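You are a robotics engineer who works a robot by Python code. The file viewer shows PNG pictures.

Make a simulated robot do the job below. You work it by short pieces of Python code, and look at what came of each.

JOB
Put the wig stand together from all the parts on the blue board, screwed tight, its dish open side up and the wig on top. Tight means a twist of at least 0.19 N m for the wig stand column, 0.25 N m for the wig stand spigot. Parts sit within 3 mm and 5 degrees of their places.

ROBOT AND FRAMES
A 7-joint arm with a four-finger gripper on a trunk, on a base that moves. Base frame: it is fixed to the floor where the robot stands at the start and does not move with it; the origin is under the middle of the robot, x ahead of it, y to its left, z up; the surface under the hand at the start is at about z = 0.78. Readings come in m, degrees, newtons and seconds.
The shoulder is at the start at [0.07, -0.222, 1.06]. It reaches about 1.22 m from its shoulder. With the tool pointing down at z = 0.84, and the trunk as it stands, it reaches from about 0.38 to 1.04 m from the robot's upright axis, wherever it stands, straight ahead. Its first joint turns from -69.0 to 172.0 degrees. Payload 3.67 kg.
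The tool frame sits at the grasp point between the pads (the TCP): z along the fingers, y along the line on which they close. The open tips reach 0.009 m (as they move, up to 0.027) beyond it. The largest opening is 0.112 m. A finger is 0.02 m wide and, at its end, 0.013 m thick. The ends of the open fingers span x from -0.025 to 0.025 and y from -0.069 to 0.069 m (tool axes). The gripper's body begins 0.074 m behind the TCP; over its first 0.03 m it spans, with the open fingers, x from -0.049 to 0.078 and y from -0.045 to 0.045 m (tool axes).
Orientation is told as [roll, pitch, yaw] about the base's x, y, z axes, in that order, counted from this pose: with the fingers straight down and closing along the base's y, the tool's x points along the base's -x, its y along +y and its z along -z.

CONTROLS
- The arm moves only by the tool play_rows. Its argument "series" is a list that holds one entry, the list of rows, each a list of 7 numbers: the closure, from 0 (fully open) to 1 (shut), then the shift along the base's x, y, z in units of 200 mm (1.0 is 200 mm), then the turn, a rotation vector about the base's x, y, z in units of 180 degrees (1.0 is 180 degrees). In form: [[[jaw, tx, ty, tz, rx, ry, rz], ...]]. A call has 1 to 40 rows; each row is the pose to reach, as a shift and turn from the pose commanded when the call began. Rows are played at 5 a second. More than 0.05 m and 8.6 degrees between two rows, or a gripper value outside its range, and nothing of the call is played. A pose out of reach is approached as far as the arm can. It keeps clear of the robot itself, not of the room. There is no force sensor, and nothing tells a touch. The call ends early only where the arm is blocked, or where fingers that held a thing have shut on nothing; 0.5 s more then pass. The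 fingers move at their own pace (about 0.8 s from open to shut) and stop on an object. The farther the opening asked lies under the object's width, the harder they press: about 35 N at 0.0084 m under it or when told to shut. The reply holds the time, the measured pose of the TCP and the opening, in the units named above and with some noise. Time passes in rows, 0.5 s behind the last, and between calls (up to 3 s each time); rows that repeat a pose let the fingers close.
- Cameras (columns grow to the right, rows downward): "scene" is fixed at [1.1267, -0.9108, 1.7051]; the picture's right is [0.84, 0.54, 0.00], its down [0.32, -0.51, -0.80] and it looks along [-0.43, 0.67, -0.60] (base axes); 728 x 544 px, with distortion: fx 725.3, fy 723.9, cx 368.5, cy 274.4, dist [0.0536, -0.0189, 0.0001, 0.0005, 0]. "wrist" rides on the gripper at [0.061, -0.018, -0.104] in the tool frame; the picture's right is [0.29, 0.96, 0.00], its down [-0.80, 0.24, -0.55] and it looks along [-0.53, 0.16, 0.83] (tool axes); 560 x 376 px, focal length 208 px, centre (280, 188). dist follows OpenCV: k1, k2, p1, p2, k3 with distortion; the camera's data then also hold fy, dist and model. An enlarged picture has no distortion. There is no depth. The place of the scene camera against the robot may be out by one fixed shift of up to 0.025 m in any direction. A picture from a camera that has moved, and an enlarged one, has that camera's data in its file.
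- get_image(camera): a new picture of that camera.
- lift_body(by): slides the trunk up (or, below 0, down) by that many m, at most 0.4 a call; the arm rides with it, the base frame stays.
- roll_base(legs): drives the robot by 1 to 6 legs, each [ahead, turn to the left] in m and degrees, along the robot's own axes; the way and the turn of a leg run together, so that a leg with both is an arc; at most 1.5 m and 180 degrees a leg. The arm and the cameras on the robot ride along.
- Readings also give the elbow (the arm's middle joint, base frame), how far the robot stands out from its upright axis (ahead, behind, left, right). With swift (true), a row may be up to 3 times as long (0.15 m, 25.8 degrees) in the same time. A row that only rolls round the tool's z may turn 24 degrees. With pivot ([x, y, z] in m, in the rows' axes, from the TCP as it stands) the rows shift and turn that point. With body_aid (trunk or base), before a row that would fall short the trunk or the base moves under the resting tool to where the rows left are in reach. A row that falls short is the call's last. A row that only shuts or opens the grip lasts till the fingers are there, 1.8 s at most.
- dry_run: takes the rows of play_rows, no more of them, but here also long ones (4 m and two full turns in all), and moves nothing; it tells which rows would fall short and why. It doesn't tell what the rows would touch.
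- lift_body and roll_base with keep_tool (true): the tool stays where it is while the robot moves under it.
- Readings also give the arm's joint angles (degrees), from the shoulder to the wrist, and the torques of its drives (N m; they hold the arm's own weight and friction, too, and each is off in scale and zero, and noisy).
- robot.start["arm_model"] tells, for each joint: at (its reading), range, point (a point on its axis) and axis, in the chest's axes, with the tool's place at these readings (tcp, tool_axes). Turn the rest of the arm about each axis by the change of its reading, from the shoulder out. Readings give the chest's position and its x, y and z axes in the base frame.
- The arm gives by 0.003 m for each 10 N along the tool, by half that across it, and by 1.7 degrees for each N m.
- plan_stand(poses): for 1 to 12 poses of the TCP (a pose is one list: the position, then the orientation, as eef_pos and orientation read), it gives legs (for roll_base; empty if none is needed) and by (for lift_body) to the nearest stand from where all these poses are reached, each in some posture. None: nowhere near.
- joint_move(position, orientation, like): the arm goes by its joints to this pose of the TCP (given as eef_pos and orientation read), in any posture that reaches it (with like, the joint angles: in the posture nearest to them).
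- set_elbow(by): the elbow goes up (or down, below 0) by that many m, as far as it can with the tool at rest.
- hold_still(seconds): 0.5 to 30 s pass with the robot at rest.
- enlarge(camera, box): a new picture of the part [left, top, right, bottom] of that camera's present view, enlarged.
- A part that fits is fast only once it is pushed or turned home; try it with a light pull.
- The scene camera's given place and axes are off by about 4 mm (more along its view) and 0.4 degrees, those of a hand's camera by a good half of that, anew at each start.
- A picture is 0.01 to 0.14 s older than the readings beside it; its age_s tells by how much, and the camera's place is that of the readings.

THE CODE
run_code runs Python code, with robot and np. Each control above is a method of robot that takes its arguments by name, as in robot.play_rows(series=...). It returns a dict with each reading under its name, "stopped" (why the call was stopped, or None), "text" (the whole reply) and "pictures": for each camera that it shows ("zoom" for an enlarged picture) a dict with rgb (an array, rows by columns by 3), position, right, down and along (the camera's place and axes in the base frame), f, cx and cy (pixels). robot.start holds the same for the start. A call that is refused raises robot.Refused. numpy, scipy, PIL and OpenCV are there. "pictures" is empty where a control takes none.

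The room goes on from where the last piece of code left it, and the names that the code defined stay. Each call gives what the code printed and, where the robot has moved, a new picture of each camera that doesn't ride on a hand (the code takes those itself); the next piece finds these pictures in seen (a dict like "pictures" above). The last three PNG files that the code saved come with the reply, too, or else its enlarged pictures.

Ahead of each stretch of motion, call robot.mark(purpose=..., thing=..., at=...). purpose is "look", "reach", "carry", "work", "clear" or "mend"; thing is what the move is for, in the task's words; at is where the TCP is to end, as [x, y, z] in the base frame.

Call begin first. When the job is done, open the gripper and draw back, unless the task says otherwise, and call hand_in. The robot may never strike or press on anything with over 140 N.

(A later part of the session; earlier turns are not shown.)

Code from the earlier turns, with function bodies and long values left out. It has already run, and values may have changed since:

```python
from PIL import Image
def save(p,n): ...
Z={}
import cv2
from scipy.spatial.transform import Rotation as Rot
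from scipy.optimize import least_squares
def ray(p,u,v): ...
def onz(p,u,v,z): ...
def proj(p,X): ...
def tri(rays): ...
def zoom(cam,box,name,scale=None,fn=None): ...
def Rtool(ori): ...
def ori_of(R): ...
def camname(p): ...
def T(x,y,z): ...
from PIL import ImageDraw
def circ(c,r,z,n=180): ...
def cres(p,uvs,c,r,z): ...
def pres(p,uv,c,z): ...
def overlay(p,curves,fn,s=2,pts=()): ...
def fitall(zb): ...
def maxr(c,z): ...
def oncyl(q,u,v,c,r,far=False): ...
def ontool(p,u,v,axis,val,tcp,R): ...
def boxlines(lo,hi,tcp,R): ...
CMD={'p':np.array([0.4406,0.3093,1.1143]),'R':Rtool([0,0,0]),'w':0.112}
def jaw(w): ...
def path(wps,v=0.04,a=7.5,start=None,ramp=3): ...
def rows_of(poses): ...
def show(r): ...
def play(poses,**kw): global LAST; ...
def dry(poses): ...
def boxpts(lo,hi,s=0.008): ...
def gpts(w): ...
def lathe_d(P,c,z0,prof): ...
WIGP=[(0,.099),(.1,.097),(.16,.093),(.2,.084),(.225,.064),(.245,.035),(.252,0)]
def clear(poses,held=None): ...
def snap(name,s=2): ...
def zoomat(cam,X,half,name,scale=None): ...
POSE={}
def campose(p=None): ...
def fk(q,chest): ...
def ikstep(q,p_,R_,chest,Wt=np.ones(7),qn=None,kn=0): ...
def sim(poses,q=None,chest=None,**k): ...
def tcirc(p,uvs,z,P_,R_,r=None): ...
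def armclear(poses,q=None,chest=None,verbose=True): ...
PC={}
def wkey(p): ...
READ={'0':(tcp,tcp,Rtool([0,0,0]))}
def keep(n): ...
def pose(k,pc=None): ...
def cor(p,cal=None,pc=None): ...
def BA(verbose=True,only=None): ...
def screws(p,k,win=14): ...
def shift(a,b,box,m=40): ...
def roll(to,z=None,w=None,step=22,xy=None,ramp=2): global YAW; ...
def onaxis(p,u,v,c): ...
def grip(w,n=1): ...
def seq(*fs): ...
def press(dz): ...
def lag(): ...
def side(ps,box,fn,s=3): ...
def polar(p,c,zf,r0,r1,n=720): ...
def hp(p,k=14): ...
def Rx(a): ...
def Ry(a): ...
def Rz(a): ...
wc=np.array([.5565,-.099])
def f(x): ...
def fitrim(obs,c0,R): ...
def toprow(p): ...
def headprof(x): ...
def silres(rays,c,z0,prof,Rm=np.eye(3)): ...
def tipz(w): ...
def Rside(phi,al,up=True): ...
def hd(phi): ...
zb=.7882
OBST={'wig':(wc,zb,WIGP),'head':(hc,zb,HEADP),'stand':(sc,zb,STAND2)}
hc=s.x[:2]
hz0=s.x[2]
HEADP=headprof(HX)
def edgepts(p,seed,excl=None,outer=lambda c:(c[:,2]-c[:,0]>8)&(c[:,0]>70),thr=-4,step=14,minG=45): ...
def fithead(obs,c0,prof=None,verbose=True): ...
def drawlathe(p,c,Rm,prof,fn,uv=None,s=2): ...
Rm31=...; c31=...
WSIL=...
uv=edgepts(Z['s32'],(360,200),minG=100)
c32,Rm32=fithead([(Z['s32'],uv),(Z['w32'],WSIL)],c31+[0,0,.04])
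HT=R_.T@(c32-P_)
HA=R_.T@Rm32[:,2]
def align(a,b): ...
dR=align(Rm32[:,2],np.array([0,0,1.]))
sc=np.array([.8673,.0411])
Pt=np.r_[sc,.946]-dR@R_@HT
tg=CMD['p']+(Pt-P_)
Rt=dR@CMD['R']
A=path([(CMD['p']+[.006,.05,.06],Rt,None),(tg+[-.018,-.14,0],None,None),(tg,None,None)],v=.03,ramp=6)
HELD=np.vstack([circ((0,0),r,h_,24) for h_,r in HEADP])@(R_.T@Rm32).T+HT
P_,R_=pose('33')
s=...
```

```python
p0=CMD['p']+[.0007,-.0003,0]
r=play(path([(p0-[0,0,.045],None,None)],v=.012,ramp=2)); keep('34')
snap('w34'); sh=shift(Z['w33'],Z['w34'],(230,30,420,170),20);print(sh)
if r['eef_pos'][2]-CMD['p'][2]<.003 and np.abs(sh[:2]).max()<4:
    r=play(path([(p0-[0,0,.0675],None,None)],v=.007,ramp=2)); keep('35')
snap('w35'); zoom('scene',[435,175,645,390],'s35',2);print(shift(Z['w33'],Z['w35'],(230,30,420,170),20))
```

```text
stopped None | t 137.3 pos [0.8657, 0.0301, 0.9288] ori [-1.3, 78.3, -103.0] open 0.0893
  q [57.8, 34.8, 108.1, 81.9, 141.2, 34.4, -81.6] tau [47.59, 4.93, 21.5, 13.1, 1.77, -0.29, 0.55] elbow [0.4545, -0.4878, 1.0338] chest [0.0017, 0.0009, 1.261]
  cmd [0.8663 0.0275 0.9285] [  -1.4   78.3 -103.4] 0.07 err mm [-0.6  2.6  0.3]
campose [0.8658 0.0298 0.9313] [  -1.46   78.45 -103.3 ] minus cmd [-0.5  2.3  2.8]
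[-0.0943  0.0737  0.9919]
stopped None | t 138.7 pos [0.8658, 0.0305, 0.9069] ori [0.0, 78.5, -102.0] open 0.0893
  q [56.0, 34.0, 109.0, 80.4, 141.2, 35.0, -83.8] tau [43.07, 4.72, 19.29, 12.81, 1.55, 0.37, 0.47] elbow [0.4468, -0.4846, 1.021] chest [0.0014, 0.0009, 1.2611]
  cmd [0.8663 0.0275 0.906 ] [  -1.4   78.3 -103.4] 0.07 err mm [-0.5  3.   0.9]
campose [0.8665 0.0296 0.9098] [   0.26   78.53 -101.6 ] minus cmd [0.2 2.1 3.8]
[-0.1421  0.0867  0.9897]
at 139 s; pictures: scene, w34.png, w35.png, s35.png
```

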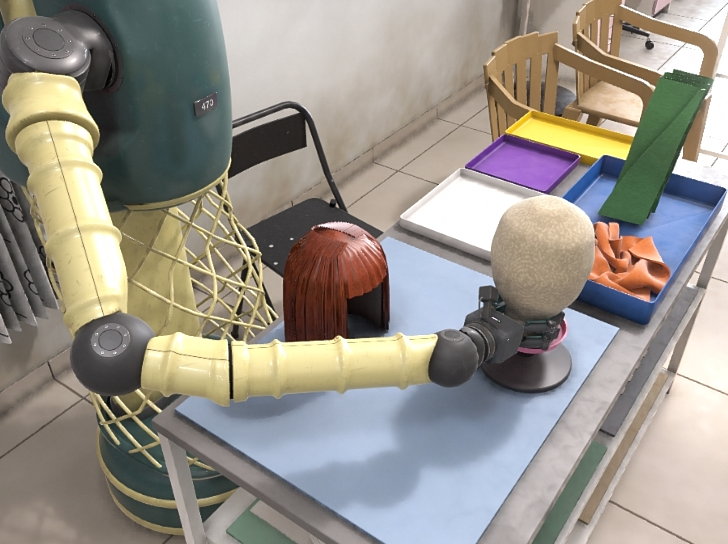

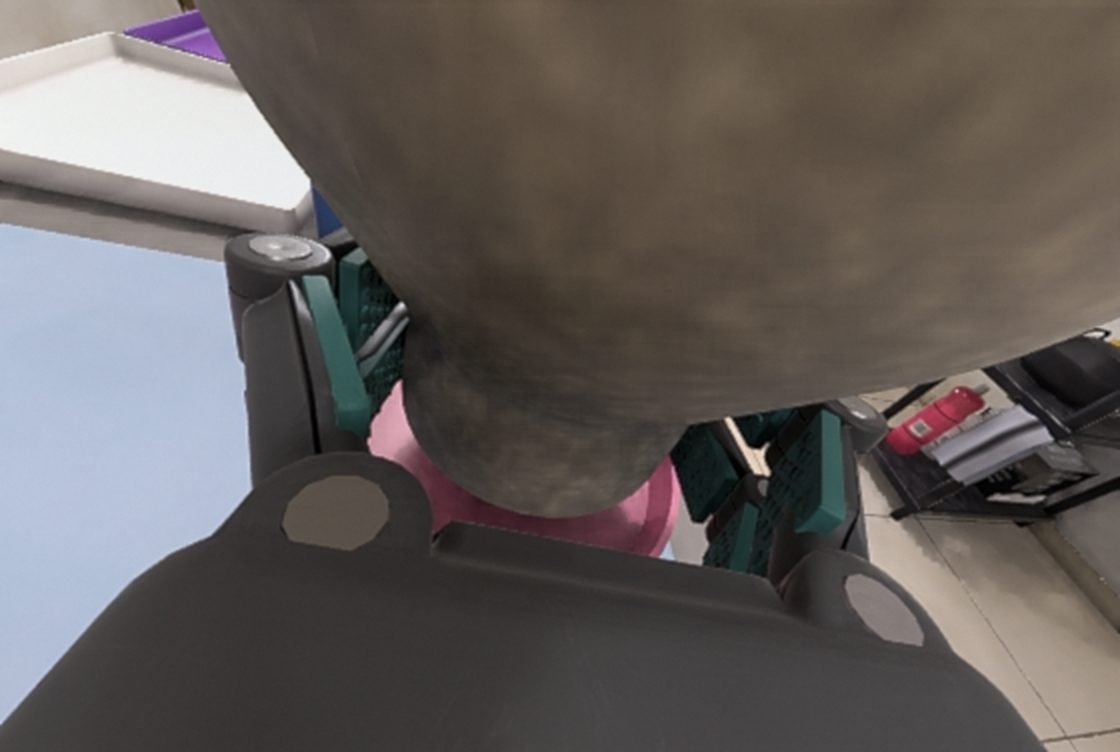

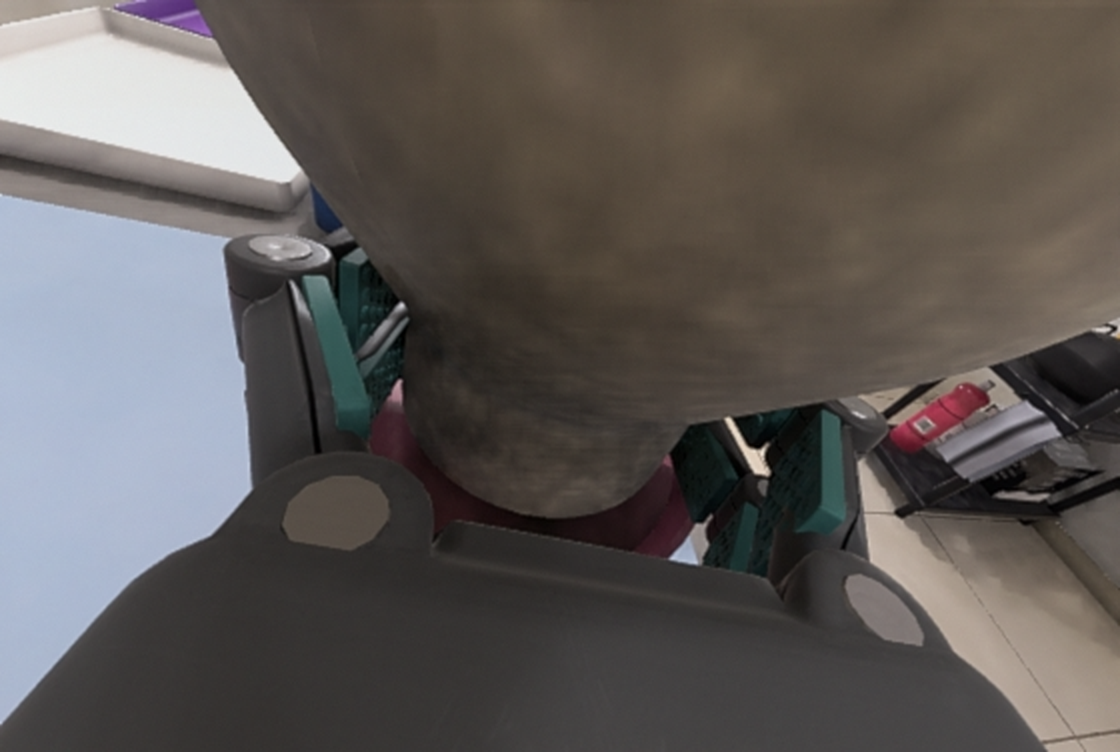

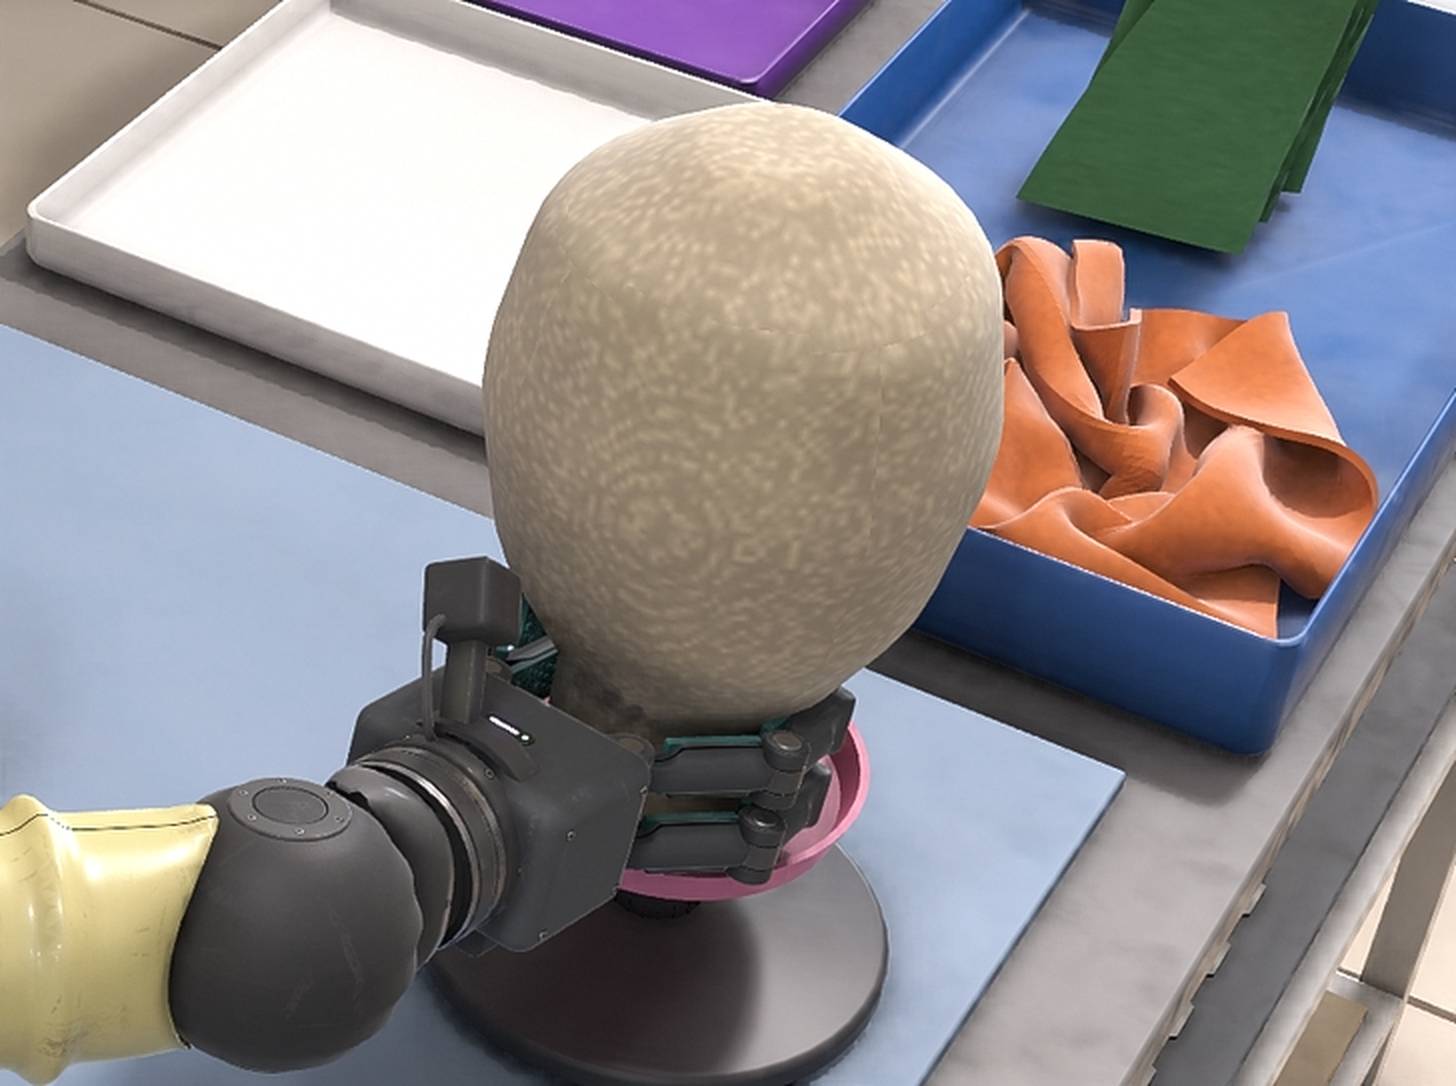

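```python
PC['35']=np.r_[(READ['35'][0]-POSE['35'][0])*.7,0,0,0]
P_,R_=pose('35');print(P_+R_@HT,R_@HA)
S35=np.array([(775,102),(700,109),(610,140),(555,190),(520,248),(495,320),(483,385),(492,500),(505,555),(840,118),(920,160),(975,218),(1001,285),(1003,390),(985,485),(950,560),(910,628),(865,668)])/2
c35,Rm35=fithead([(Z['s35'],S35[2:]),(Z['w35'],WSIL)],P_+R_@HT)
zoom('scene',[480,200,600,300],'h35')
robot.mark(purpose='work',thing='wig stand head',at=[.866,.03,.906])
r=play([(p0-[0,0,d],Rt,.07) for d in (.0695,.071)]); keep('36')
zoom('scene',[480,200,600,300],'h36');snap('w36')
q=cor(Z['h36']);ppm=(proj(q,[*sc,1.049])-proj(q,[*sc,1.05]))[0]
print(shift(Z['h35'],Z['h36'],(250,150,500,400),30),ppm,shift(Z['w35'],Z['w36'],(230,30,420,170),30))
```

```text
[0.8688 0.0426 0.88  ] [-0.0036 -0.0102  0.9999]
bottom [0.8688 0.0418 0.8819] axis [-0.0084 -0.0069  0.9999] tilt 0.62 n 32 rms 0.75 max 2.5
stopped None | t 139.3 pos [0.8658, 0.0305, 0.9068] ori [0.6, 78.4, -101.4] open 0.0893
  q [56.4, 34.0, 108.2, 80.2, 142.3, 34.8, -84.6] tau [38.13, 3.81, 14.53, 10.72, 0.62, 0.14, 0.62] elbow [0.4514, -0.4851, 1.0209] chest [0.0002, -0.0006, 1.2617]
  cmd [0.8663 0.0275 0.9025] [  -1.4   78.3 -103.4] 0.07 err mm [-0.5  3.   4.3]
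campose [0.8664 0.0295 0.9098] [   0.79   78.58 -101.08] minus cmd [0.1 2.  7.2]
[-3.0553 -0.5268  0.9961] [-0.4828  2.7633] [-0.0156 -0.0401  0.9942]
at 139 s; pictures: scene, h35.png, h36.png, w36.png
```

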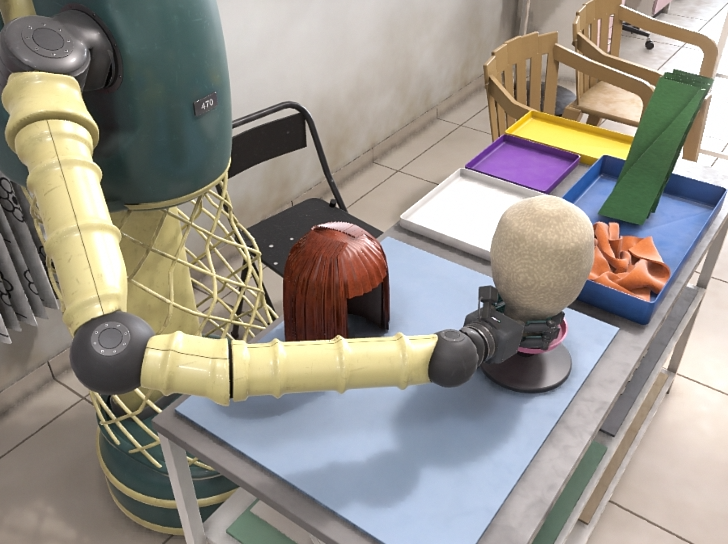

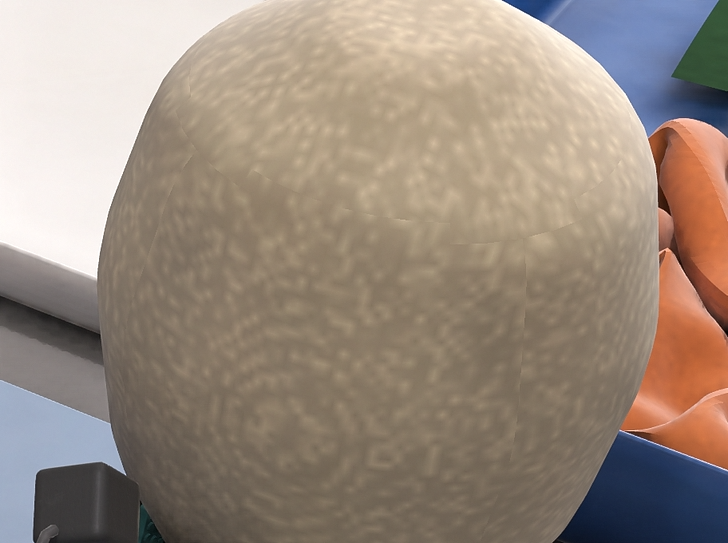

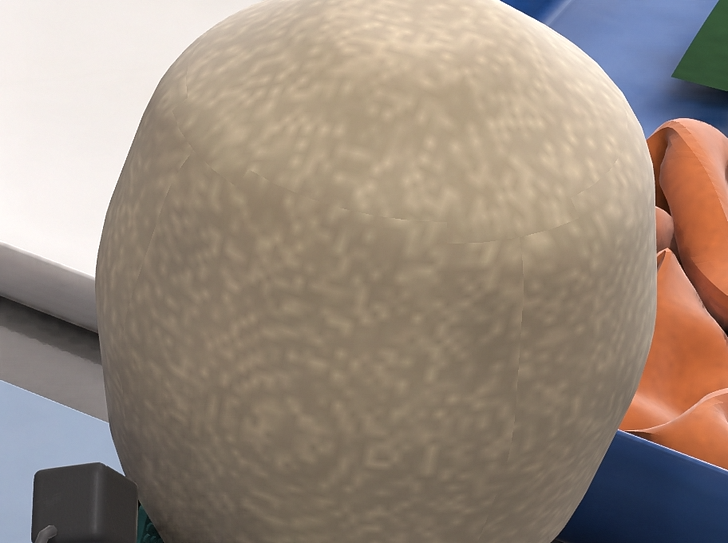

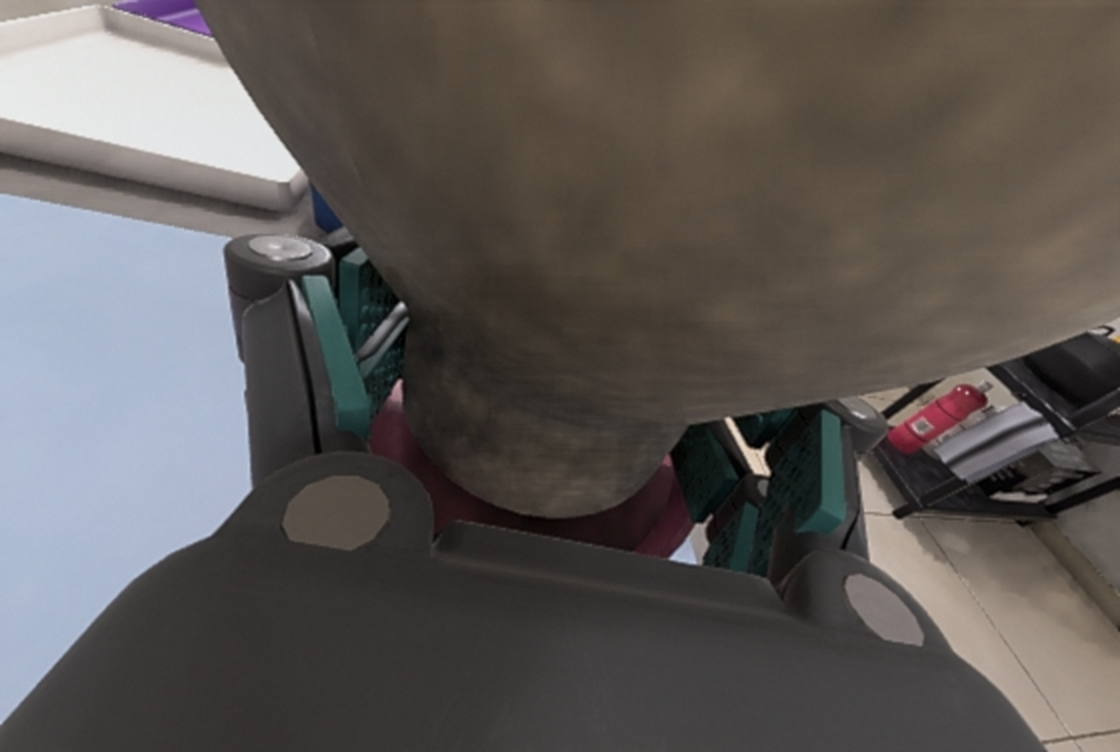

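```python
r=play([(p0+[0,.001,0]-[0,0,d],Rt,.07) for d in (.0735,.0755)]); keep('37')
zoom('scene',[480,200,600,300],'h37');snap('w37')
print(shift(Z['h35'],Z['h37'],(250,150,500,400),30),ppm,shift(Z['w35'],Z['w37'],(230,30,420,170),30))
r=play([(p0+[0,.001,0]-[0,0,d],Rt,.07) for d in (.071,.067,.0635)]); keep('38')
zoom('scene',[480,200,600,300],'h38');snap('w38')
print(shift(Z['h35'],Z['h38'],(250,150,500,400),30),ppm,shift(Z['w35'],Z['w38'],(230,30,420,170),30))
import os
for f_ in ('h37','w37','w38'): os.remove(f_+'.png')
```

```text
stopped None | t 139.9 pos [0.8658, 0.0304, 0.9068] ori [0.8, 78.7, -101.1] open 0.0893
  q [56.3, 33.9, 108.4, 80.0, 142.3, 34.9, -84.8] tau [29.8, 5.98, 8.43, 6.59, -0.52, 0.05, 0.54] elbow [0.45, -0.4832, 1.0198] chest [-0.0013, -0.0017, 1.261]
  cmd [0.8663 0.0285 0.898 ] [  -1.4   78.3 -103.4] 0.07 err mm [-0.5  1.9  8.8]
campose [0.8661 0.029  0.9083] [   1.33   78.45 -100.53] minus cmd [-0.2  0.5 10.3]
[-2.7909  0.0166  0.9969] [-0.4828  2.7633] [ 0.04   -0.0401  0.9943]
stopped None | t 141.0 pos [0.8647, 0.0303, 0.9101] ori [-1.3, 78.1, -103.1] open 0.0889
  q [56.9, 34.2, 107.8, 80.6, 141.9, 34.5, -83.6] tau [47.62, 2.57, 21.67, 15.7, 2.24, -0.15, 0.64] elbow [0.4522, -0.484, 1.0254] chest [0.0018, -0.0011, 1.2601]
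  cmd [0.8663 0.0285 0.91  ] [  -1.4   78.3 -103.4] 0.07 err mm [-1.6  1.8  0.1]
campose [0.8651 0.0303 0.911 ] [  -0.97   78.07 -102.83] minus cmd [-1.1  1.8  0.9]
[ 5.3813 -3.4998  0.9948] [-0.4828  2.7633] [ 0.2927 -0.2251  0.9936]
at 141 s; pictures: scene, h38.png
```

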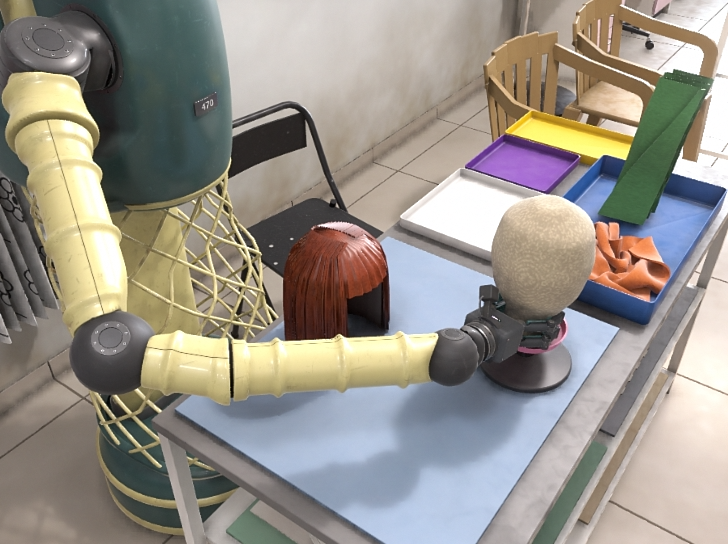

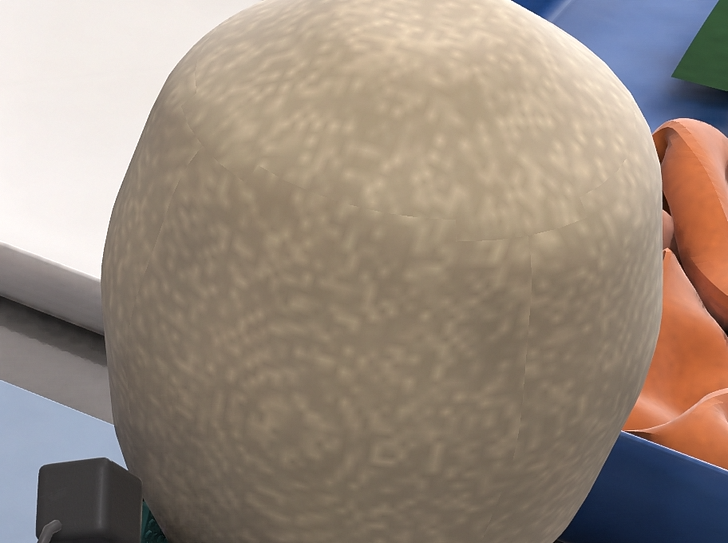

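```python
print('Redge',tri([ray(cor(Z['wig_open']),629/2,1030/2),ray(cor(Z['w28']),181/2,94/2),ray(cor(Z['w32']),66/2,208/2),ray(cor(Z['w15wig']),605/2,473/2)]))
print('Ledge',tri([ray(cor(Z['wig_open']),998/2,567/2),ray(cor(Z['w28']),255/2,27/2),ray(cor(Z['w32']),186/2,92/2),ray(cor(Z['w15wig']),521/2,160/2)]))
def f(x):
    return np.r_[cres(Z['wig_open'],np.array([(612,410),(680,419),(740,437),(800,463),(860,499),(900,531),(923,556)])/2,x[:2],x[2],x[3]),cres(Z['w15wig'],np.array([(311,200),(322,250),(352,320),(400,385),(460,437),(530,469)])/2,x[:2],x[2],x[3]),cres(Z['w32'],np.array([(2,54),(50,57),(100,68),(150,85)])/2,x[:2],x[2],x[3]),np.array(pres(Z['wig_top'],(735/2,245/2),x[:2],x[4]))*2]
s=least_squares(f,[*wc,.087,.789,1.035]);print(s.x,(s.fun*1e3).round(1))
wc=s.x[:2];OBST['wig']=(wc,zb,WIGP)
q2=cor(Z['wig_open'])
P=np.array([onz(q2,u/2,v/2,.789)[:2] for u,v in [(923,556),(998,567),(629,1030)]])-wc
print(np.linalg.norm(P,axis=1),np.degrees(np.arctan2(P[:,1],P[:,0])))
for r_ in (.09,.094): print([oncyl(q2,u/2,v/2,wc,r_)[0][2].round(4) for u,v in [(600,262),(630,269),(700,245),(795,214),(860,175),(925,116)]])
print(shift(Z['head_top'],Z['head_top30'],(0,150,40,240),8))
```

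```text
Redge (array([ 0.6257, -0.1677,  0.7895]), [np.float64(0.0007733765471113566), np.float64(0.0005877279576580292), np.float64(0.0007857260373412562), np.float64(0.0003711913136751994)])
Ledge (array([ 0.6203, -0.0231,  0.7915]), [np.float64(0.0011854383872613409), np.float64(0.0008384052603417706), np.float64(0.0007557155277005858), np.float64(0.0022221232961221094)])
[ 0.5594 -0.0993  0.0861  0.7897  1.037 ] [ 0.   0.4 -0.2 -0.6 -0.5 -0.   0.1 -1.5 -0.8  1.6  1.1 -1.  -1.3 -5.1  1.8  2.6  3.4 -1.6 -1.1]
[0.0866 0.099  0.0958] [ 59.7444  53.9091 -46.0494]
[np.float64(0.9715), np.float64(0.9689), np.float64(0.9709), np.float64(0.9704), np.float64(0.9716), np.float64(0.9738)]
[np.float64(0.9748), np.float64(0.9723), np.float64(0.9744), np.float64(0.9743), np.float64(0.976), np.float64(0.9793)]
[-0.2714  0.099   0.9945]
at 141 s; pictures: none, as the robot has not moved
```

```python
wc=np.array([.558,-.099]);OBST['wig']=(wc,zb,WIGP)
OBST['head']=(sc,.881,HEADP)
tht=57.; Rw=Rside(tht+90,0); ZW=.941
wg=np.r_[wc,ZW]+hd(tht)*.091+hd(tht+90)*(.008-.026)
wpre=wg-hd(tht+90)*.05
ps=p0+[0,.001,-.068]
D=[(p0+[0,.001,-d],Rt,.07) for d in (.066,.068)]
A=seq(lambda:D,lambda:grip(.112),lambda:path([(ps-hd(78)*.075,None,.112),((.79,-.075,.925),Rside(105,7),.08),(wpre,Rside(143,0),.04)],v=.035,a=7.5))
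clear(A[5:]);Q=armclear(A);print(Q[::3].round(0))
def over(head_,z): return np.r_[sc,z]+Rz(head_-147)@(wg-np.r_[wc,ZW])
B=path([(wg,Rw,.03),(wg+[0,0,.12],None,None),((.72,-.02,1.24),Rside(125,0),None),(over(85,1.30),Rside(85,0),None),(over(85,1.04),None,None)],start=A[-1]);Q=armclear(B,Q[-1]);print(Q[::3].round(0))
r=dry(A+B)
```

```text
11 rows; clearance {'wig': (np.float64(-23.8), 10), 'stand': (np.float64(28.3), 3), 'head': (np.float64(23.6), 4), 'board': (np.float64(86.2), 0)}
 arm {'wig': (88, 2), 'stand': (134, 1), 'head': (113, 0), 'table': (108, 15)} q [ 57.  33. 107.  76. 152. 102. -98.] margin [113.  56.  34.  61.  12.  13.  74.] elbow [ 0.46 -0.48  1.02]
[[ 57.  34. 108.  80. 142.  35. -84.]
 [ 56.  35. 109.  81. 142.  35. -84.]
 [ 54.  40. 112.  80. 146.  47. -89.]
 [ 55.  38. 112.  75. 150.  72. -95.]
 [ 57.  35. 110.  74. 152.  92. -97.]
 [ 57.  33. 107.  76. 152. 102. -98.]]
 arm {'wig': (71, 2), 'stand': (114, 1), 'head': (77, 4), 'table': (108, 0)} q [ 64.  26. 115.  62. 154.  54. -91.] margin [90. 49. 32. 52.  1. 13. 74.] elbow [ 0.51 -0.42  1.06]
[[ 57.  33. 107.  78. 152. 102. -98.]
 [ 60.  34. 108.  86. 155.  99. -92.]
 [ 65.  38. 111.  92. 161.  91. -84.]
 [ 71.  38. 114.  89. 163.  82. -78.]
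 [ 76.  35. 115.  79. 160.  71. -75.]
 [ 80.  29. 114.  67. 157.  62. -75.]
 [ 76.  30. 113.  69. 154.  51. -76.]
 [ 68.  28. 114.  66. 154.  52. -85.]
 [ 64.  26. 115.  62. 154.  54. -91.]]
every row is in reach
at 141 s; pictures: scene
```

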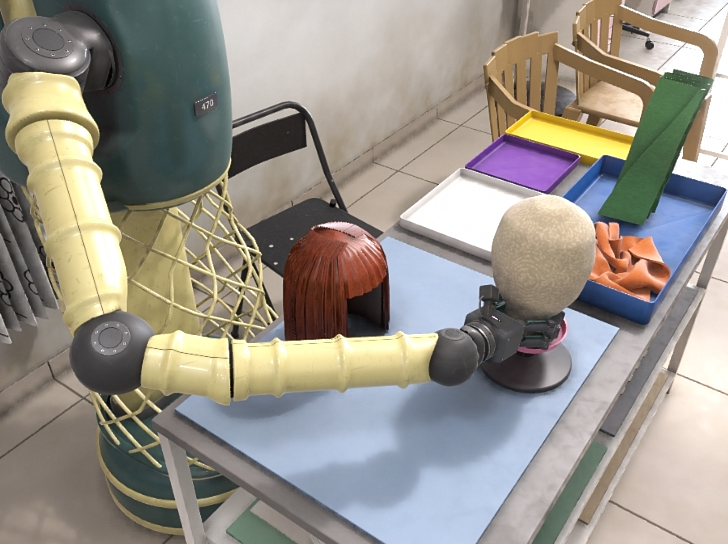

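```python
wpre=wg-hd(147)*.058-[0,0,.007]
A=seq(lambda:D,lambda:grip(.112),lambda:path([(ps-hd(78)*.075,None,.112),((.79,-.078,.92),Rside(105,7),.08),(wpre,Rside(143,0),.04)],v=.035,a=7.5))
play(A[:2])
robot.mark(purpose='clear',thing='wig stand head',at=(ps-hd(78)*.075).tolist())
play(A[2:3])
robot.mark(purpose='reach',thing='wig',at=wg.tolist())
r=play(A[3:]); keep('39')
snap('w39'); zoom('scene',[325,255,445,345],'s39',2); zoom('scene',[435,175,645,400],'s39h',2)
```

```text
stopped None | t 141.5 pos [0.8649, 0.029, 0.9077] ori [0.1, 78.4, -101.9] open 0.0889
  q [56.5, 34.0, 108.2, 80.3, 142.0, 34.7, -84.2] tau [43.6, 1.86, 17.65, 12.32, 1.58, -0.1, 0.78] elbow [0.4545, -0.4846, 1.0231] chest [0.0013, -0.0013, 1.2604]
  cmd [0.8663 0.0285 0.9055] [  -1.4   78.3 -103.4] 0.07 err mm [-1.4  0.5  2.2]
stopped None | t 142.3 pos [0.8651, 0.0308, 0.9059] ori [-1.4, 78.1, -103.4] open 0.1122
  q [56.6, 34.0, 107.9, 80.2, 141.9, 34.6, -83.9] tau [43.75, 3.51, 16.37, 13.36, 1.29, -0.03, 0.49] elbow [0.4515, -0.4848, 1.0204] chest [-0.0005, 0.0, 1.2612]
  cmd [0.8663 0.0285 0.9055] [  -1.4   78.3 -103.4] 0.112 err mm [-1.2  2.3  0.4]
stopped None | t 145.6 pos [0.6692, -0.0636, 0.9342] ori [42.6, 89.4, 5.8] open 0.0396
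  q [57.5, 32.4, 107.2, 74.1, 151.8, 103.5, -99.2] tau [43.75, 4.49, 14.5, 12.8, 2.12, 0.52, 0.55] elbow [0.4617, -0.4738, 1.0254] chest [-0.0004, 0.0001, 1.2607]
code13:41: UserWarning: Gimbal lock detected. Setting third angle to zero since it is not possible to uniquely determine all angles.
  show(r)
  cmd [ 0.6713 -0.0641  0.934 ] [37. 90.  0.] 0.04 err mm [-2.1  0.5  0.2]
campose [ 0.6707 -0.0637  0.9348] [55.1  89.51 18.27] minus cmd [-0.6  0.4  0.8]
at 146 s; pictures: scene, w39.png, s39.png, s39h.png
```

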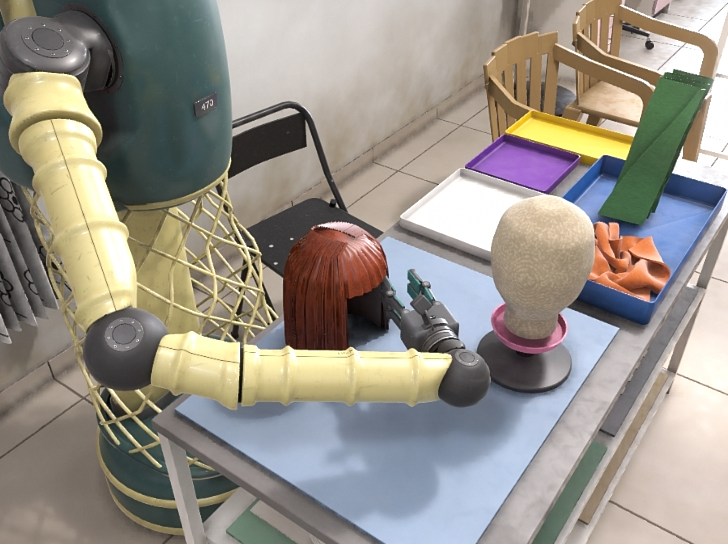

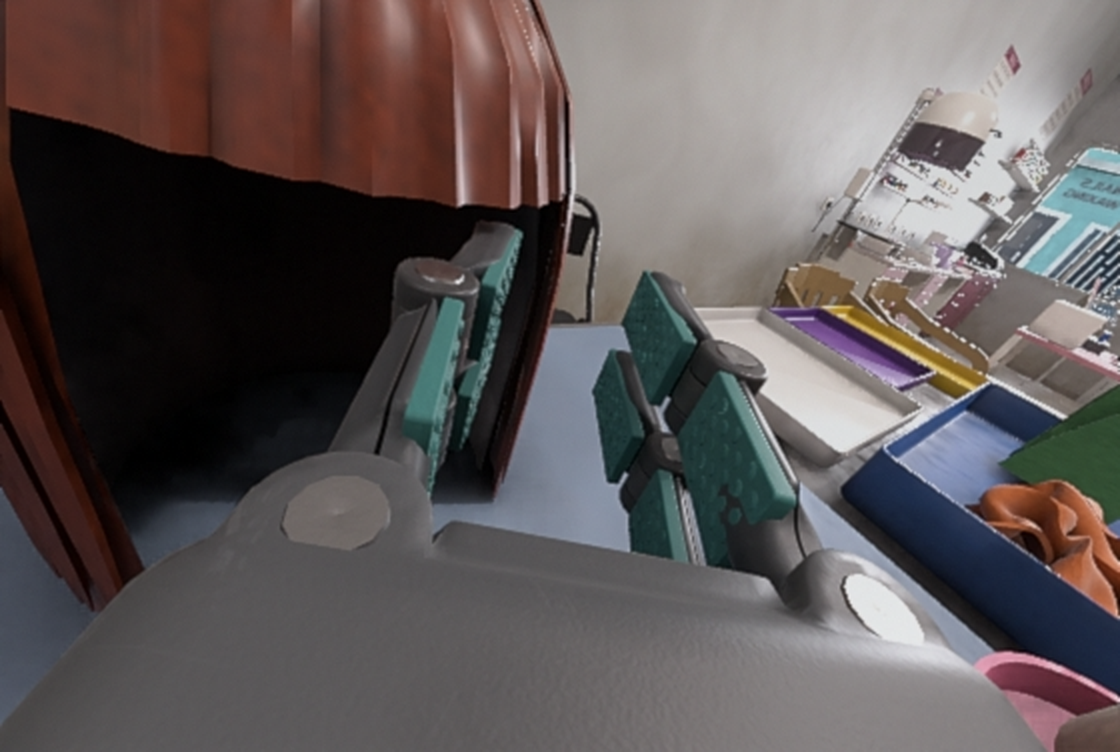

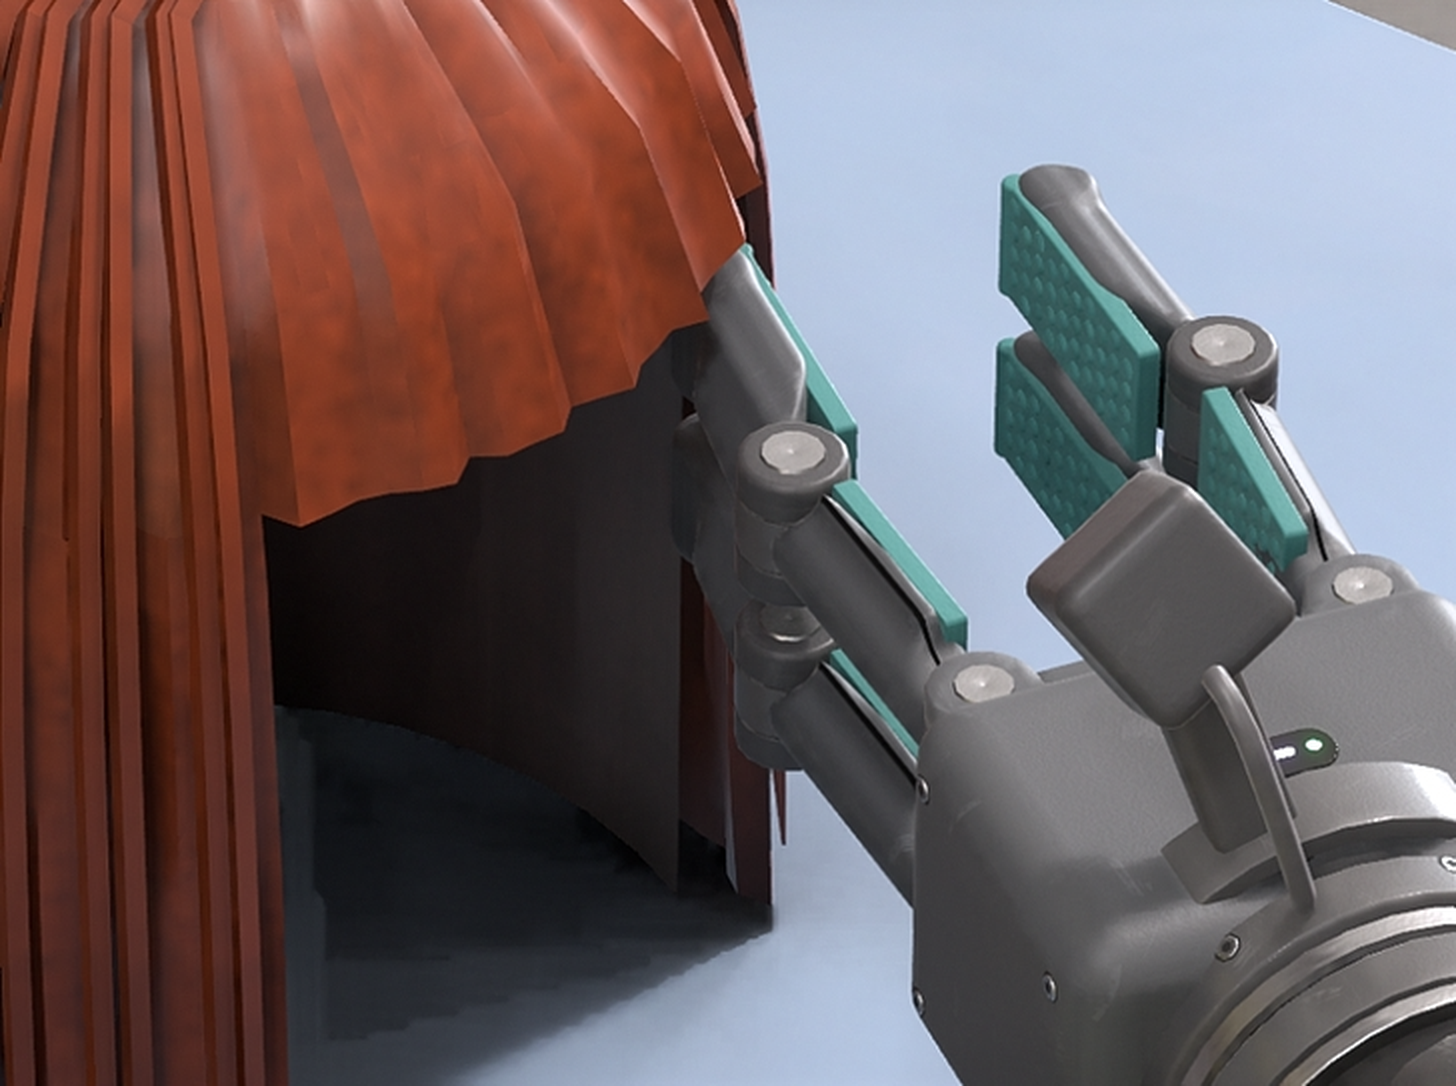

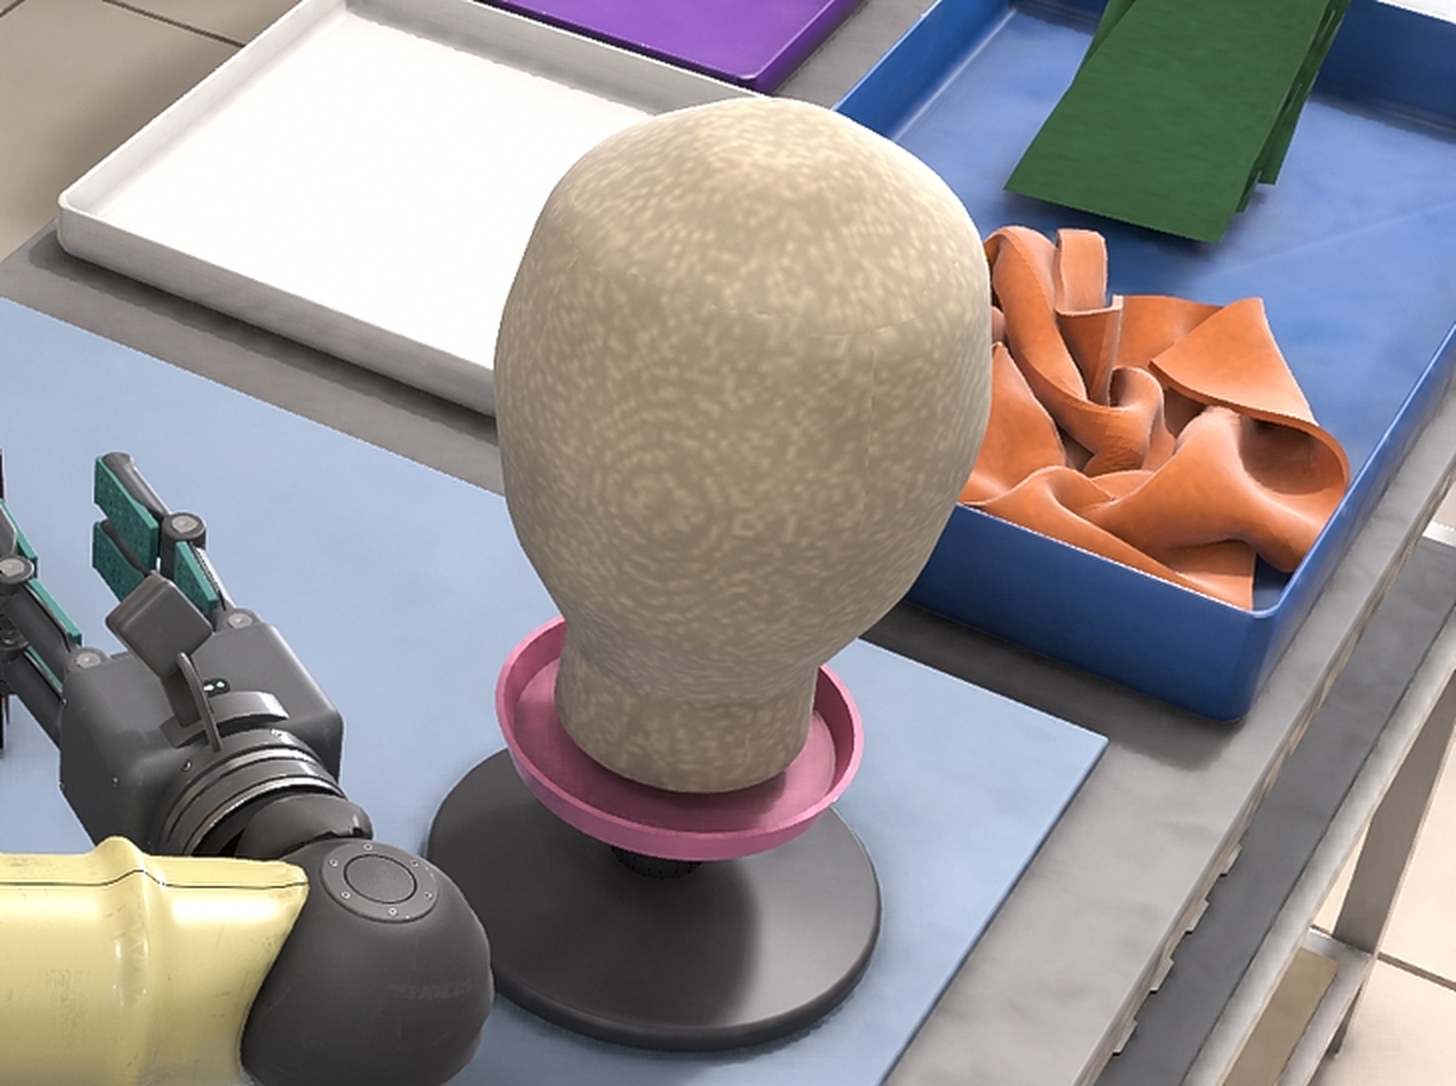

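```python
import warnings; warnings.filterwarnings('ignore')
p=zoom('wrist',[200,70,320,170],'w39e')
def gam(p,fn,g=.5,s=2):
    im=Image.fromarray((255*(p['rgb']/255.)**g).astype(np.uint8)); im.resize((im.width*s,im.height*s),Image.LANCZOS).save(fn)
gam(p,'w39e.png',.6)
p=zoom('wrist',[0,40,300,310],'w39i');gam(p,'w39i.png',.5)
zoom('scene',[485,290,575,360],'s39n',2)
```

```text
at 146 s; pictures: w39e.png, w39i.png, s39n.png
```

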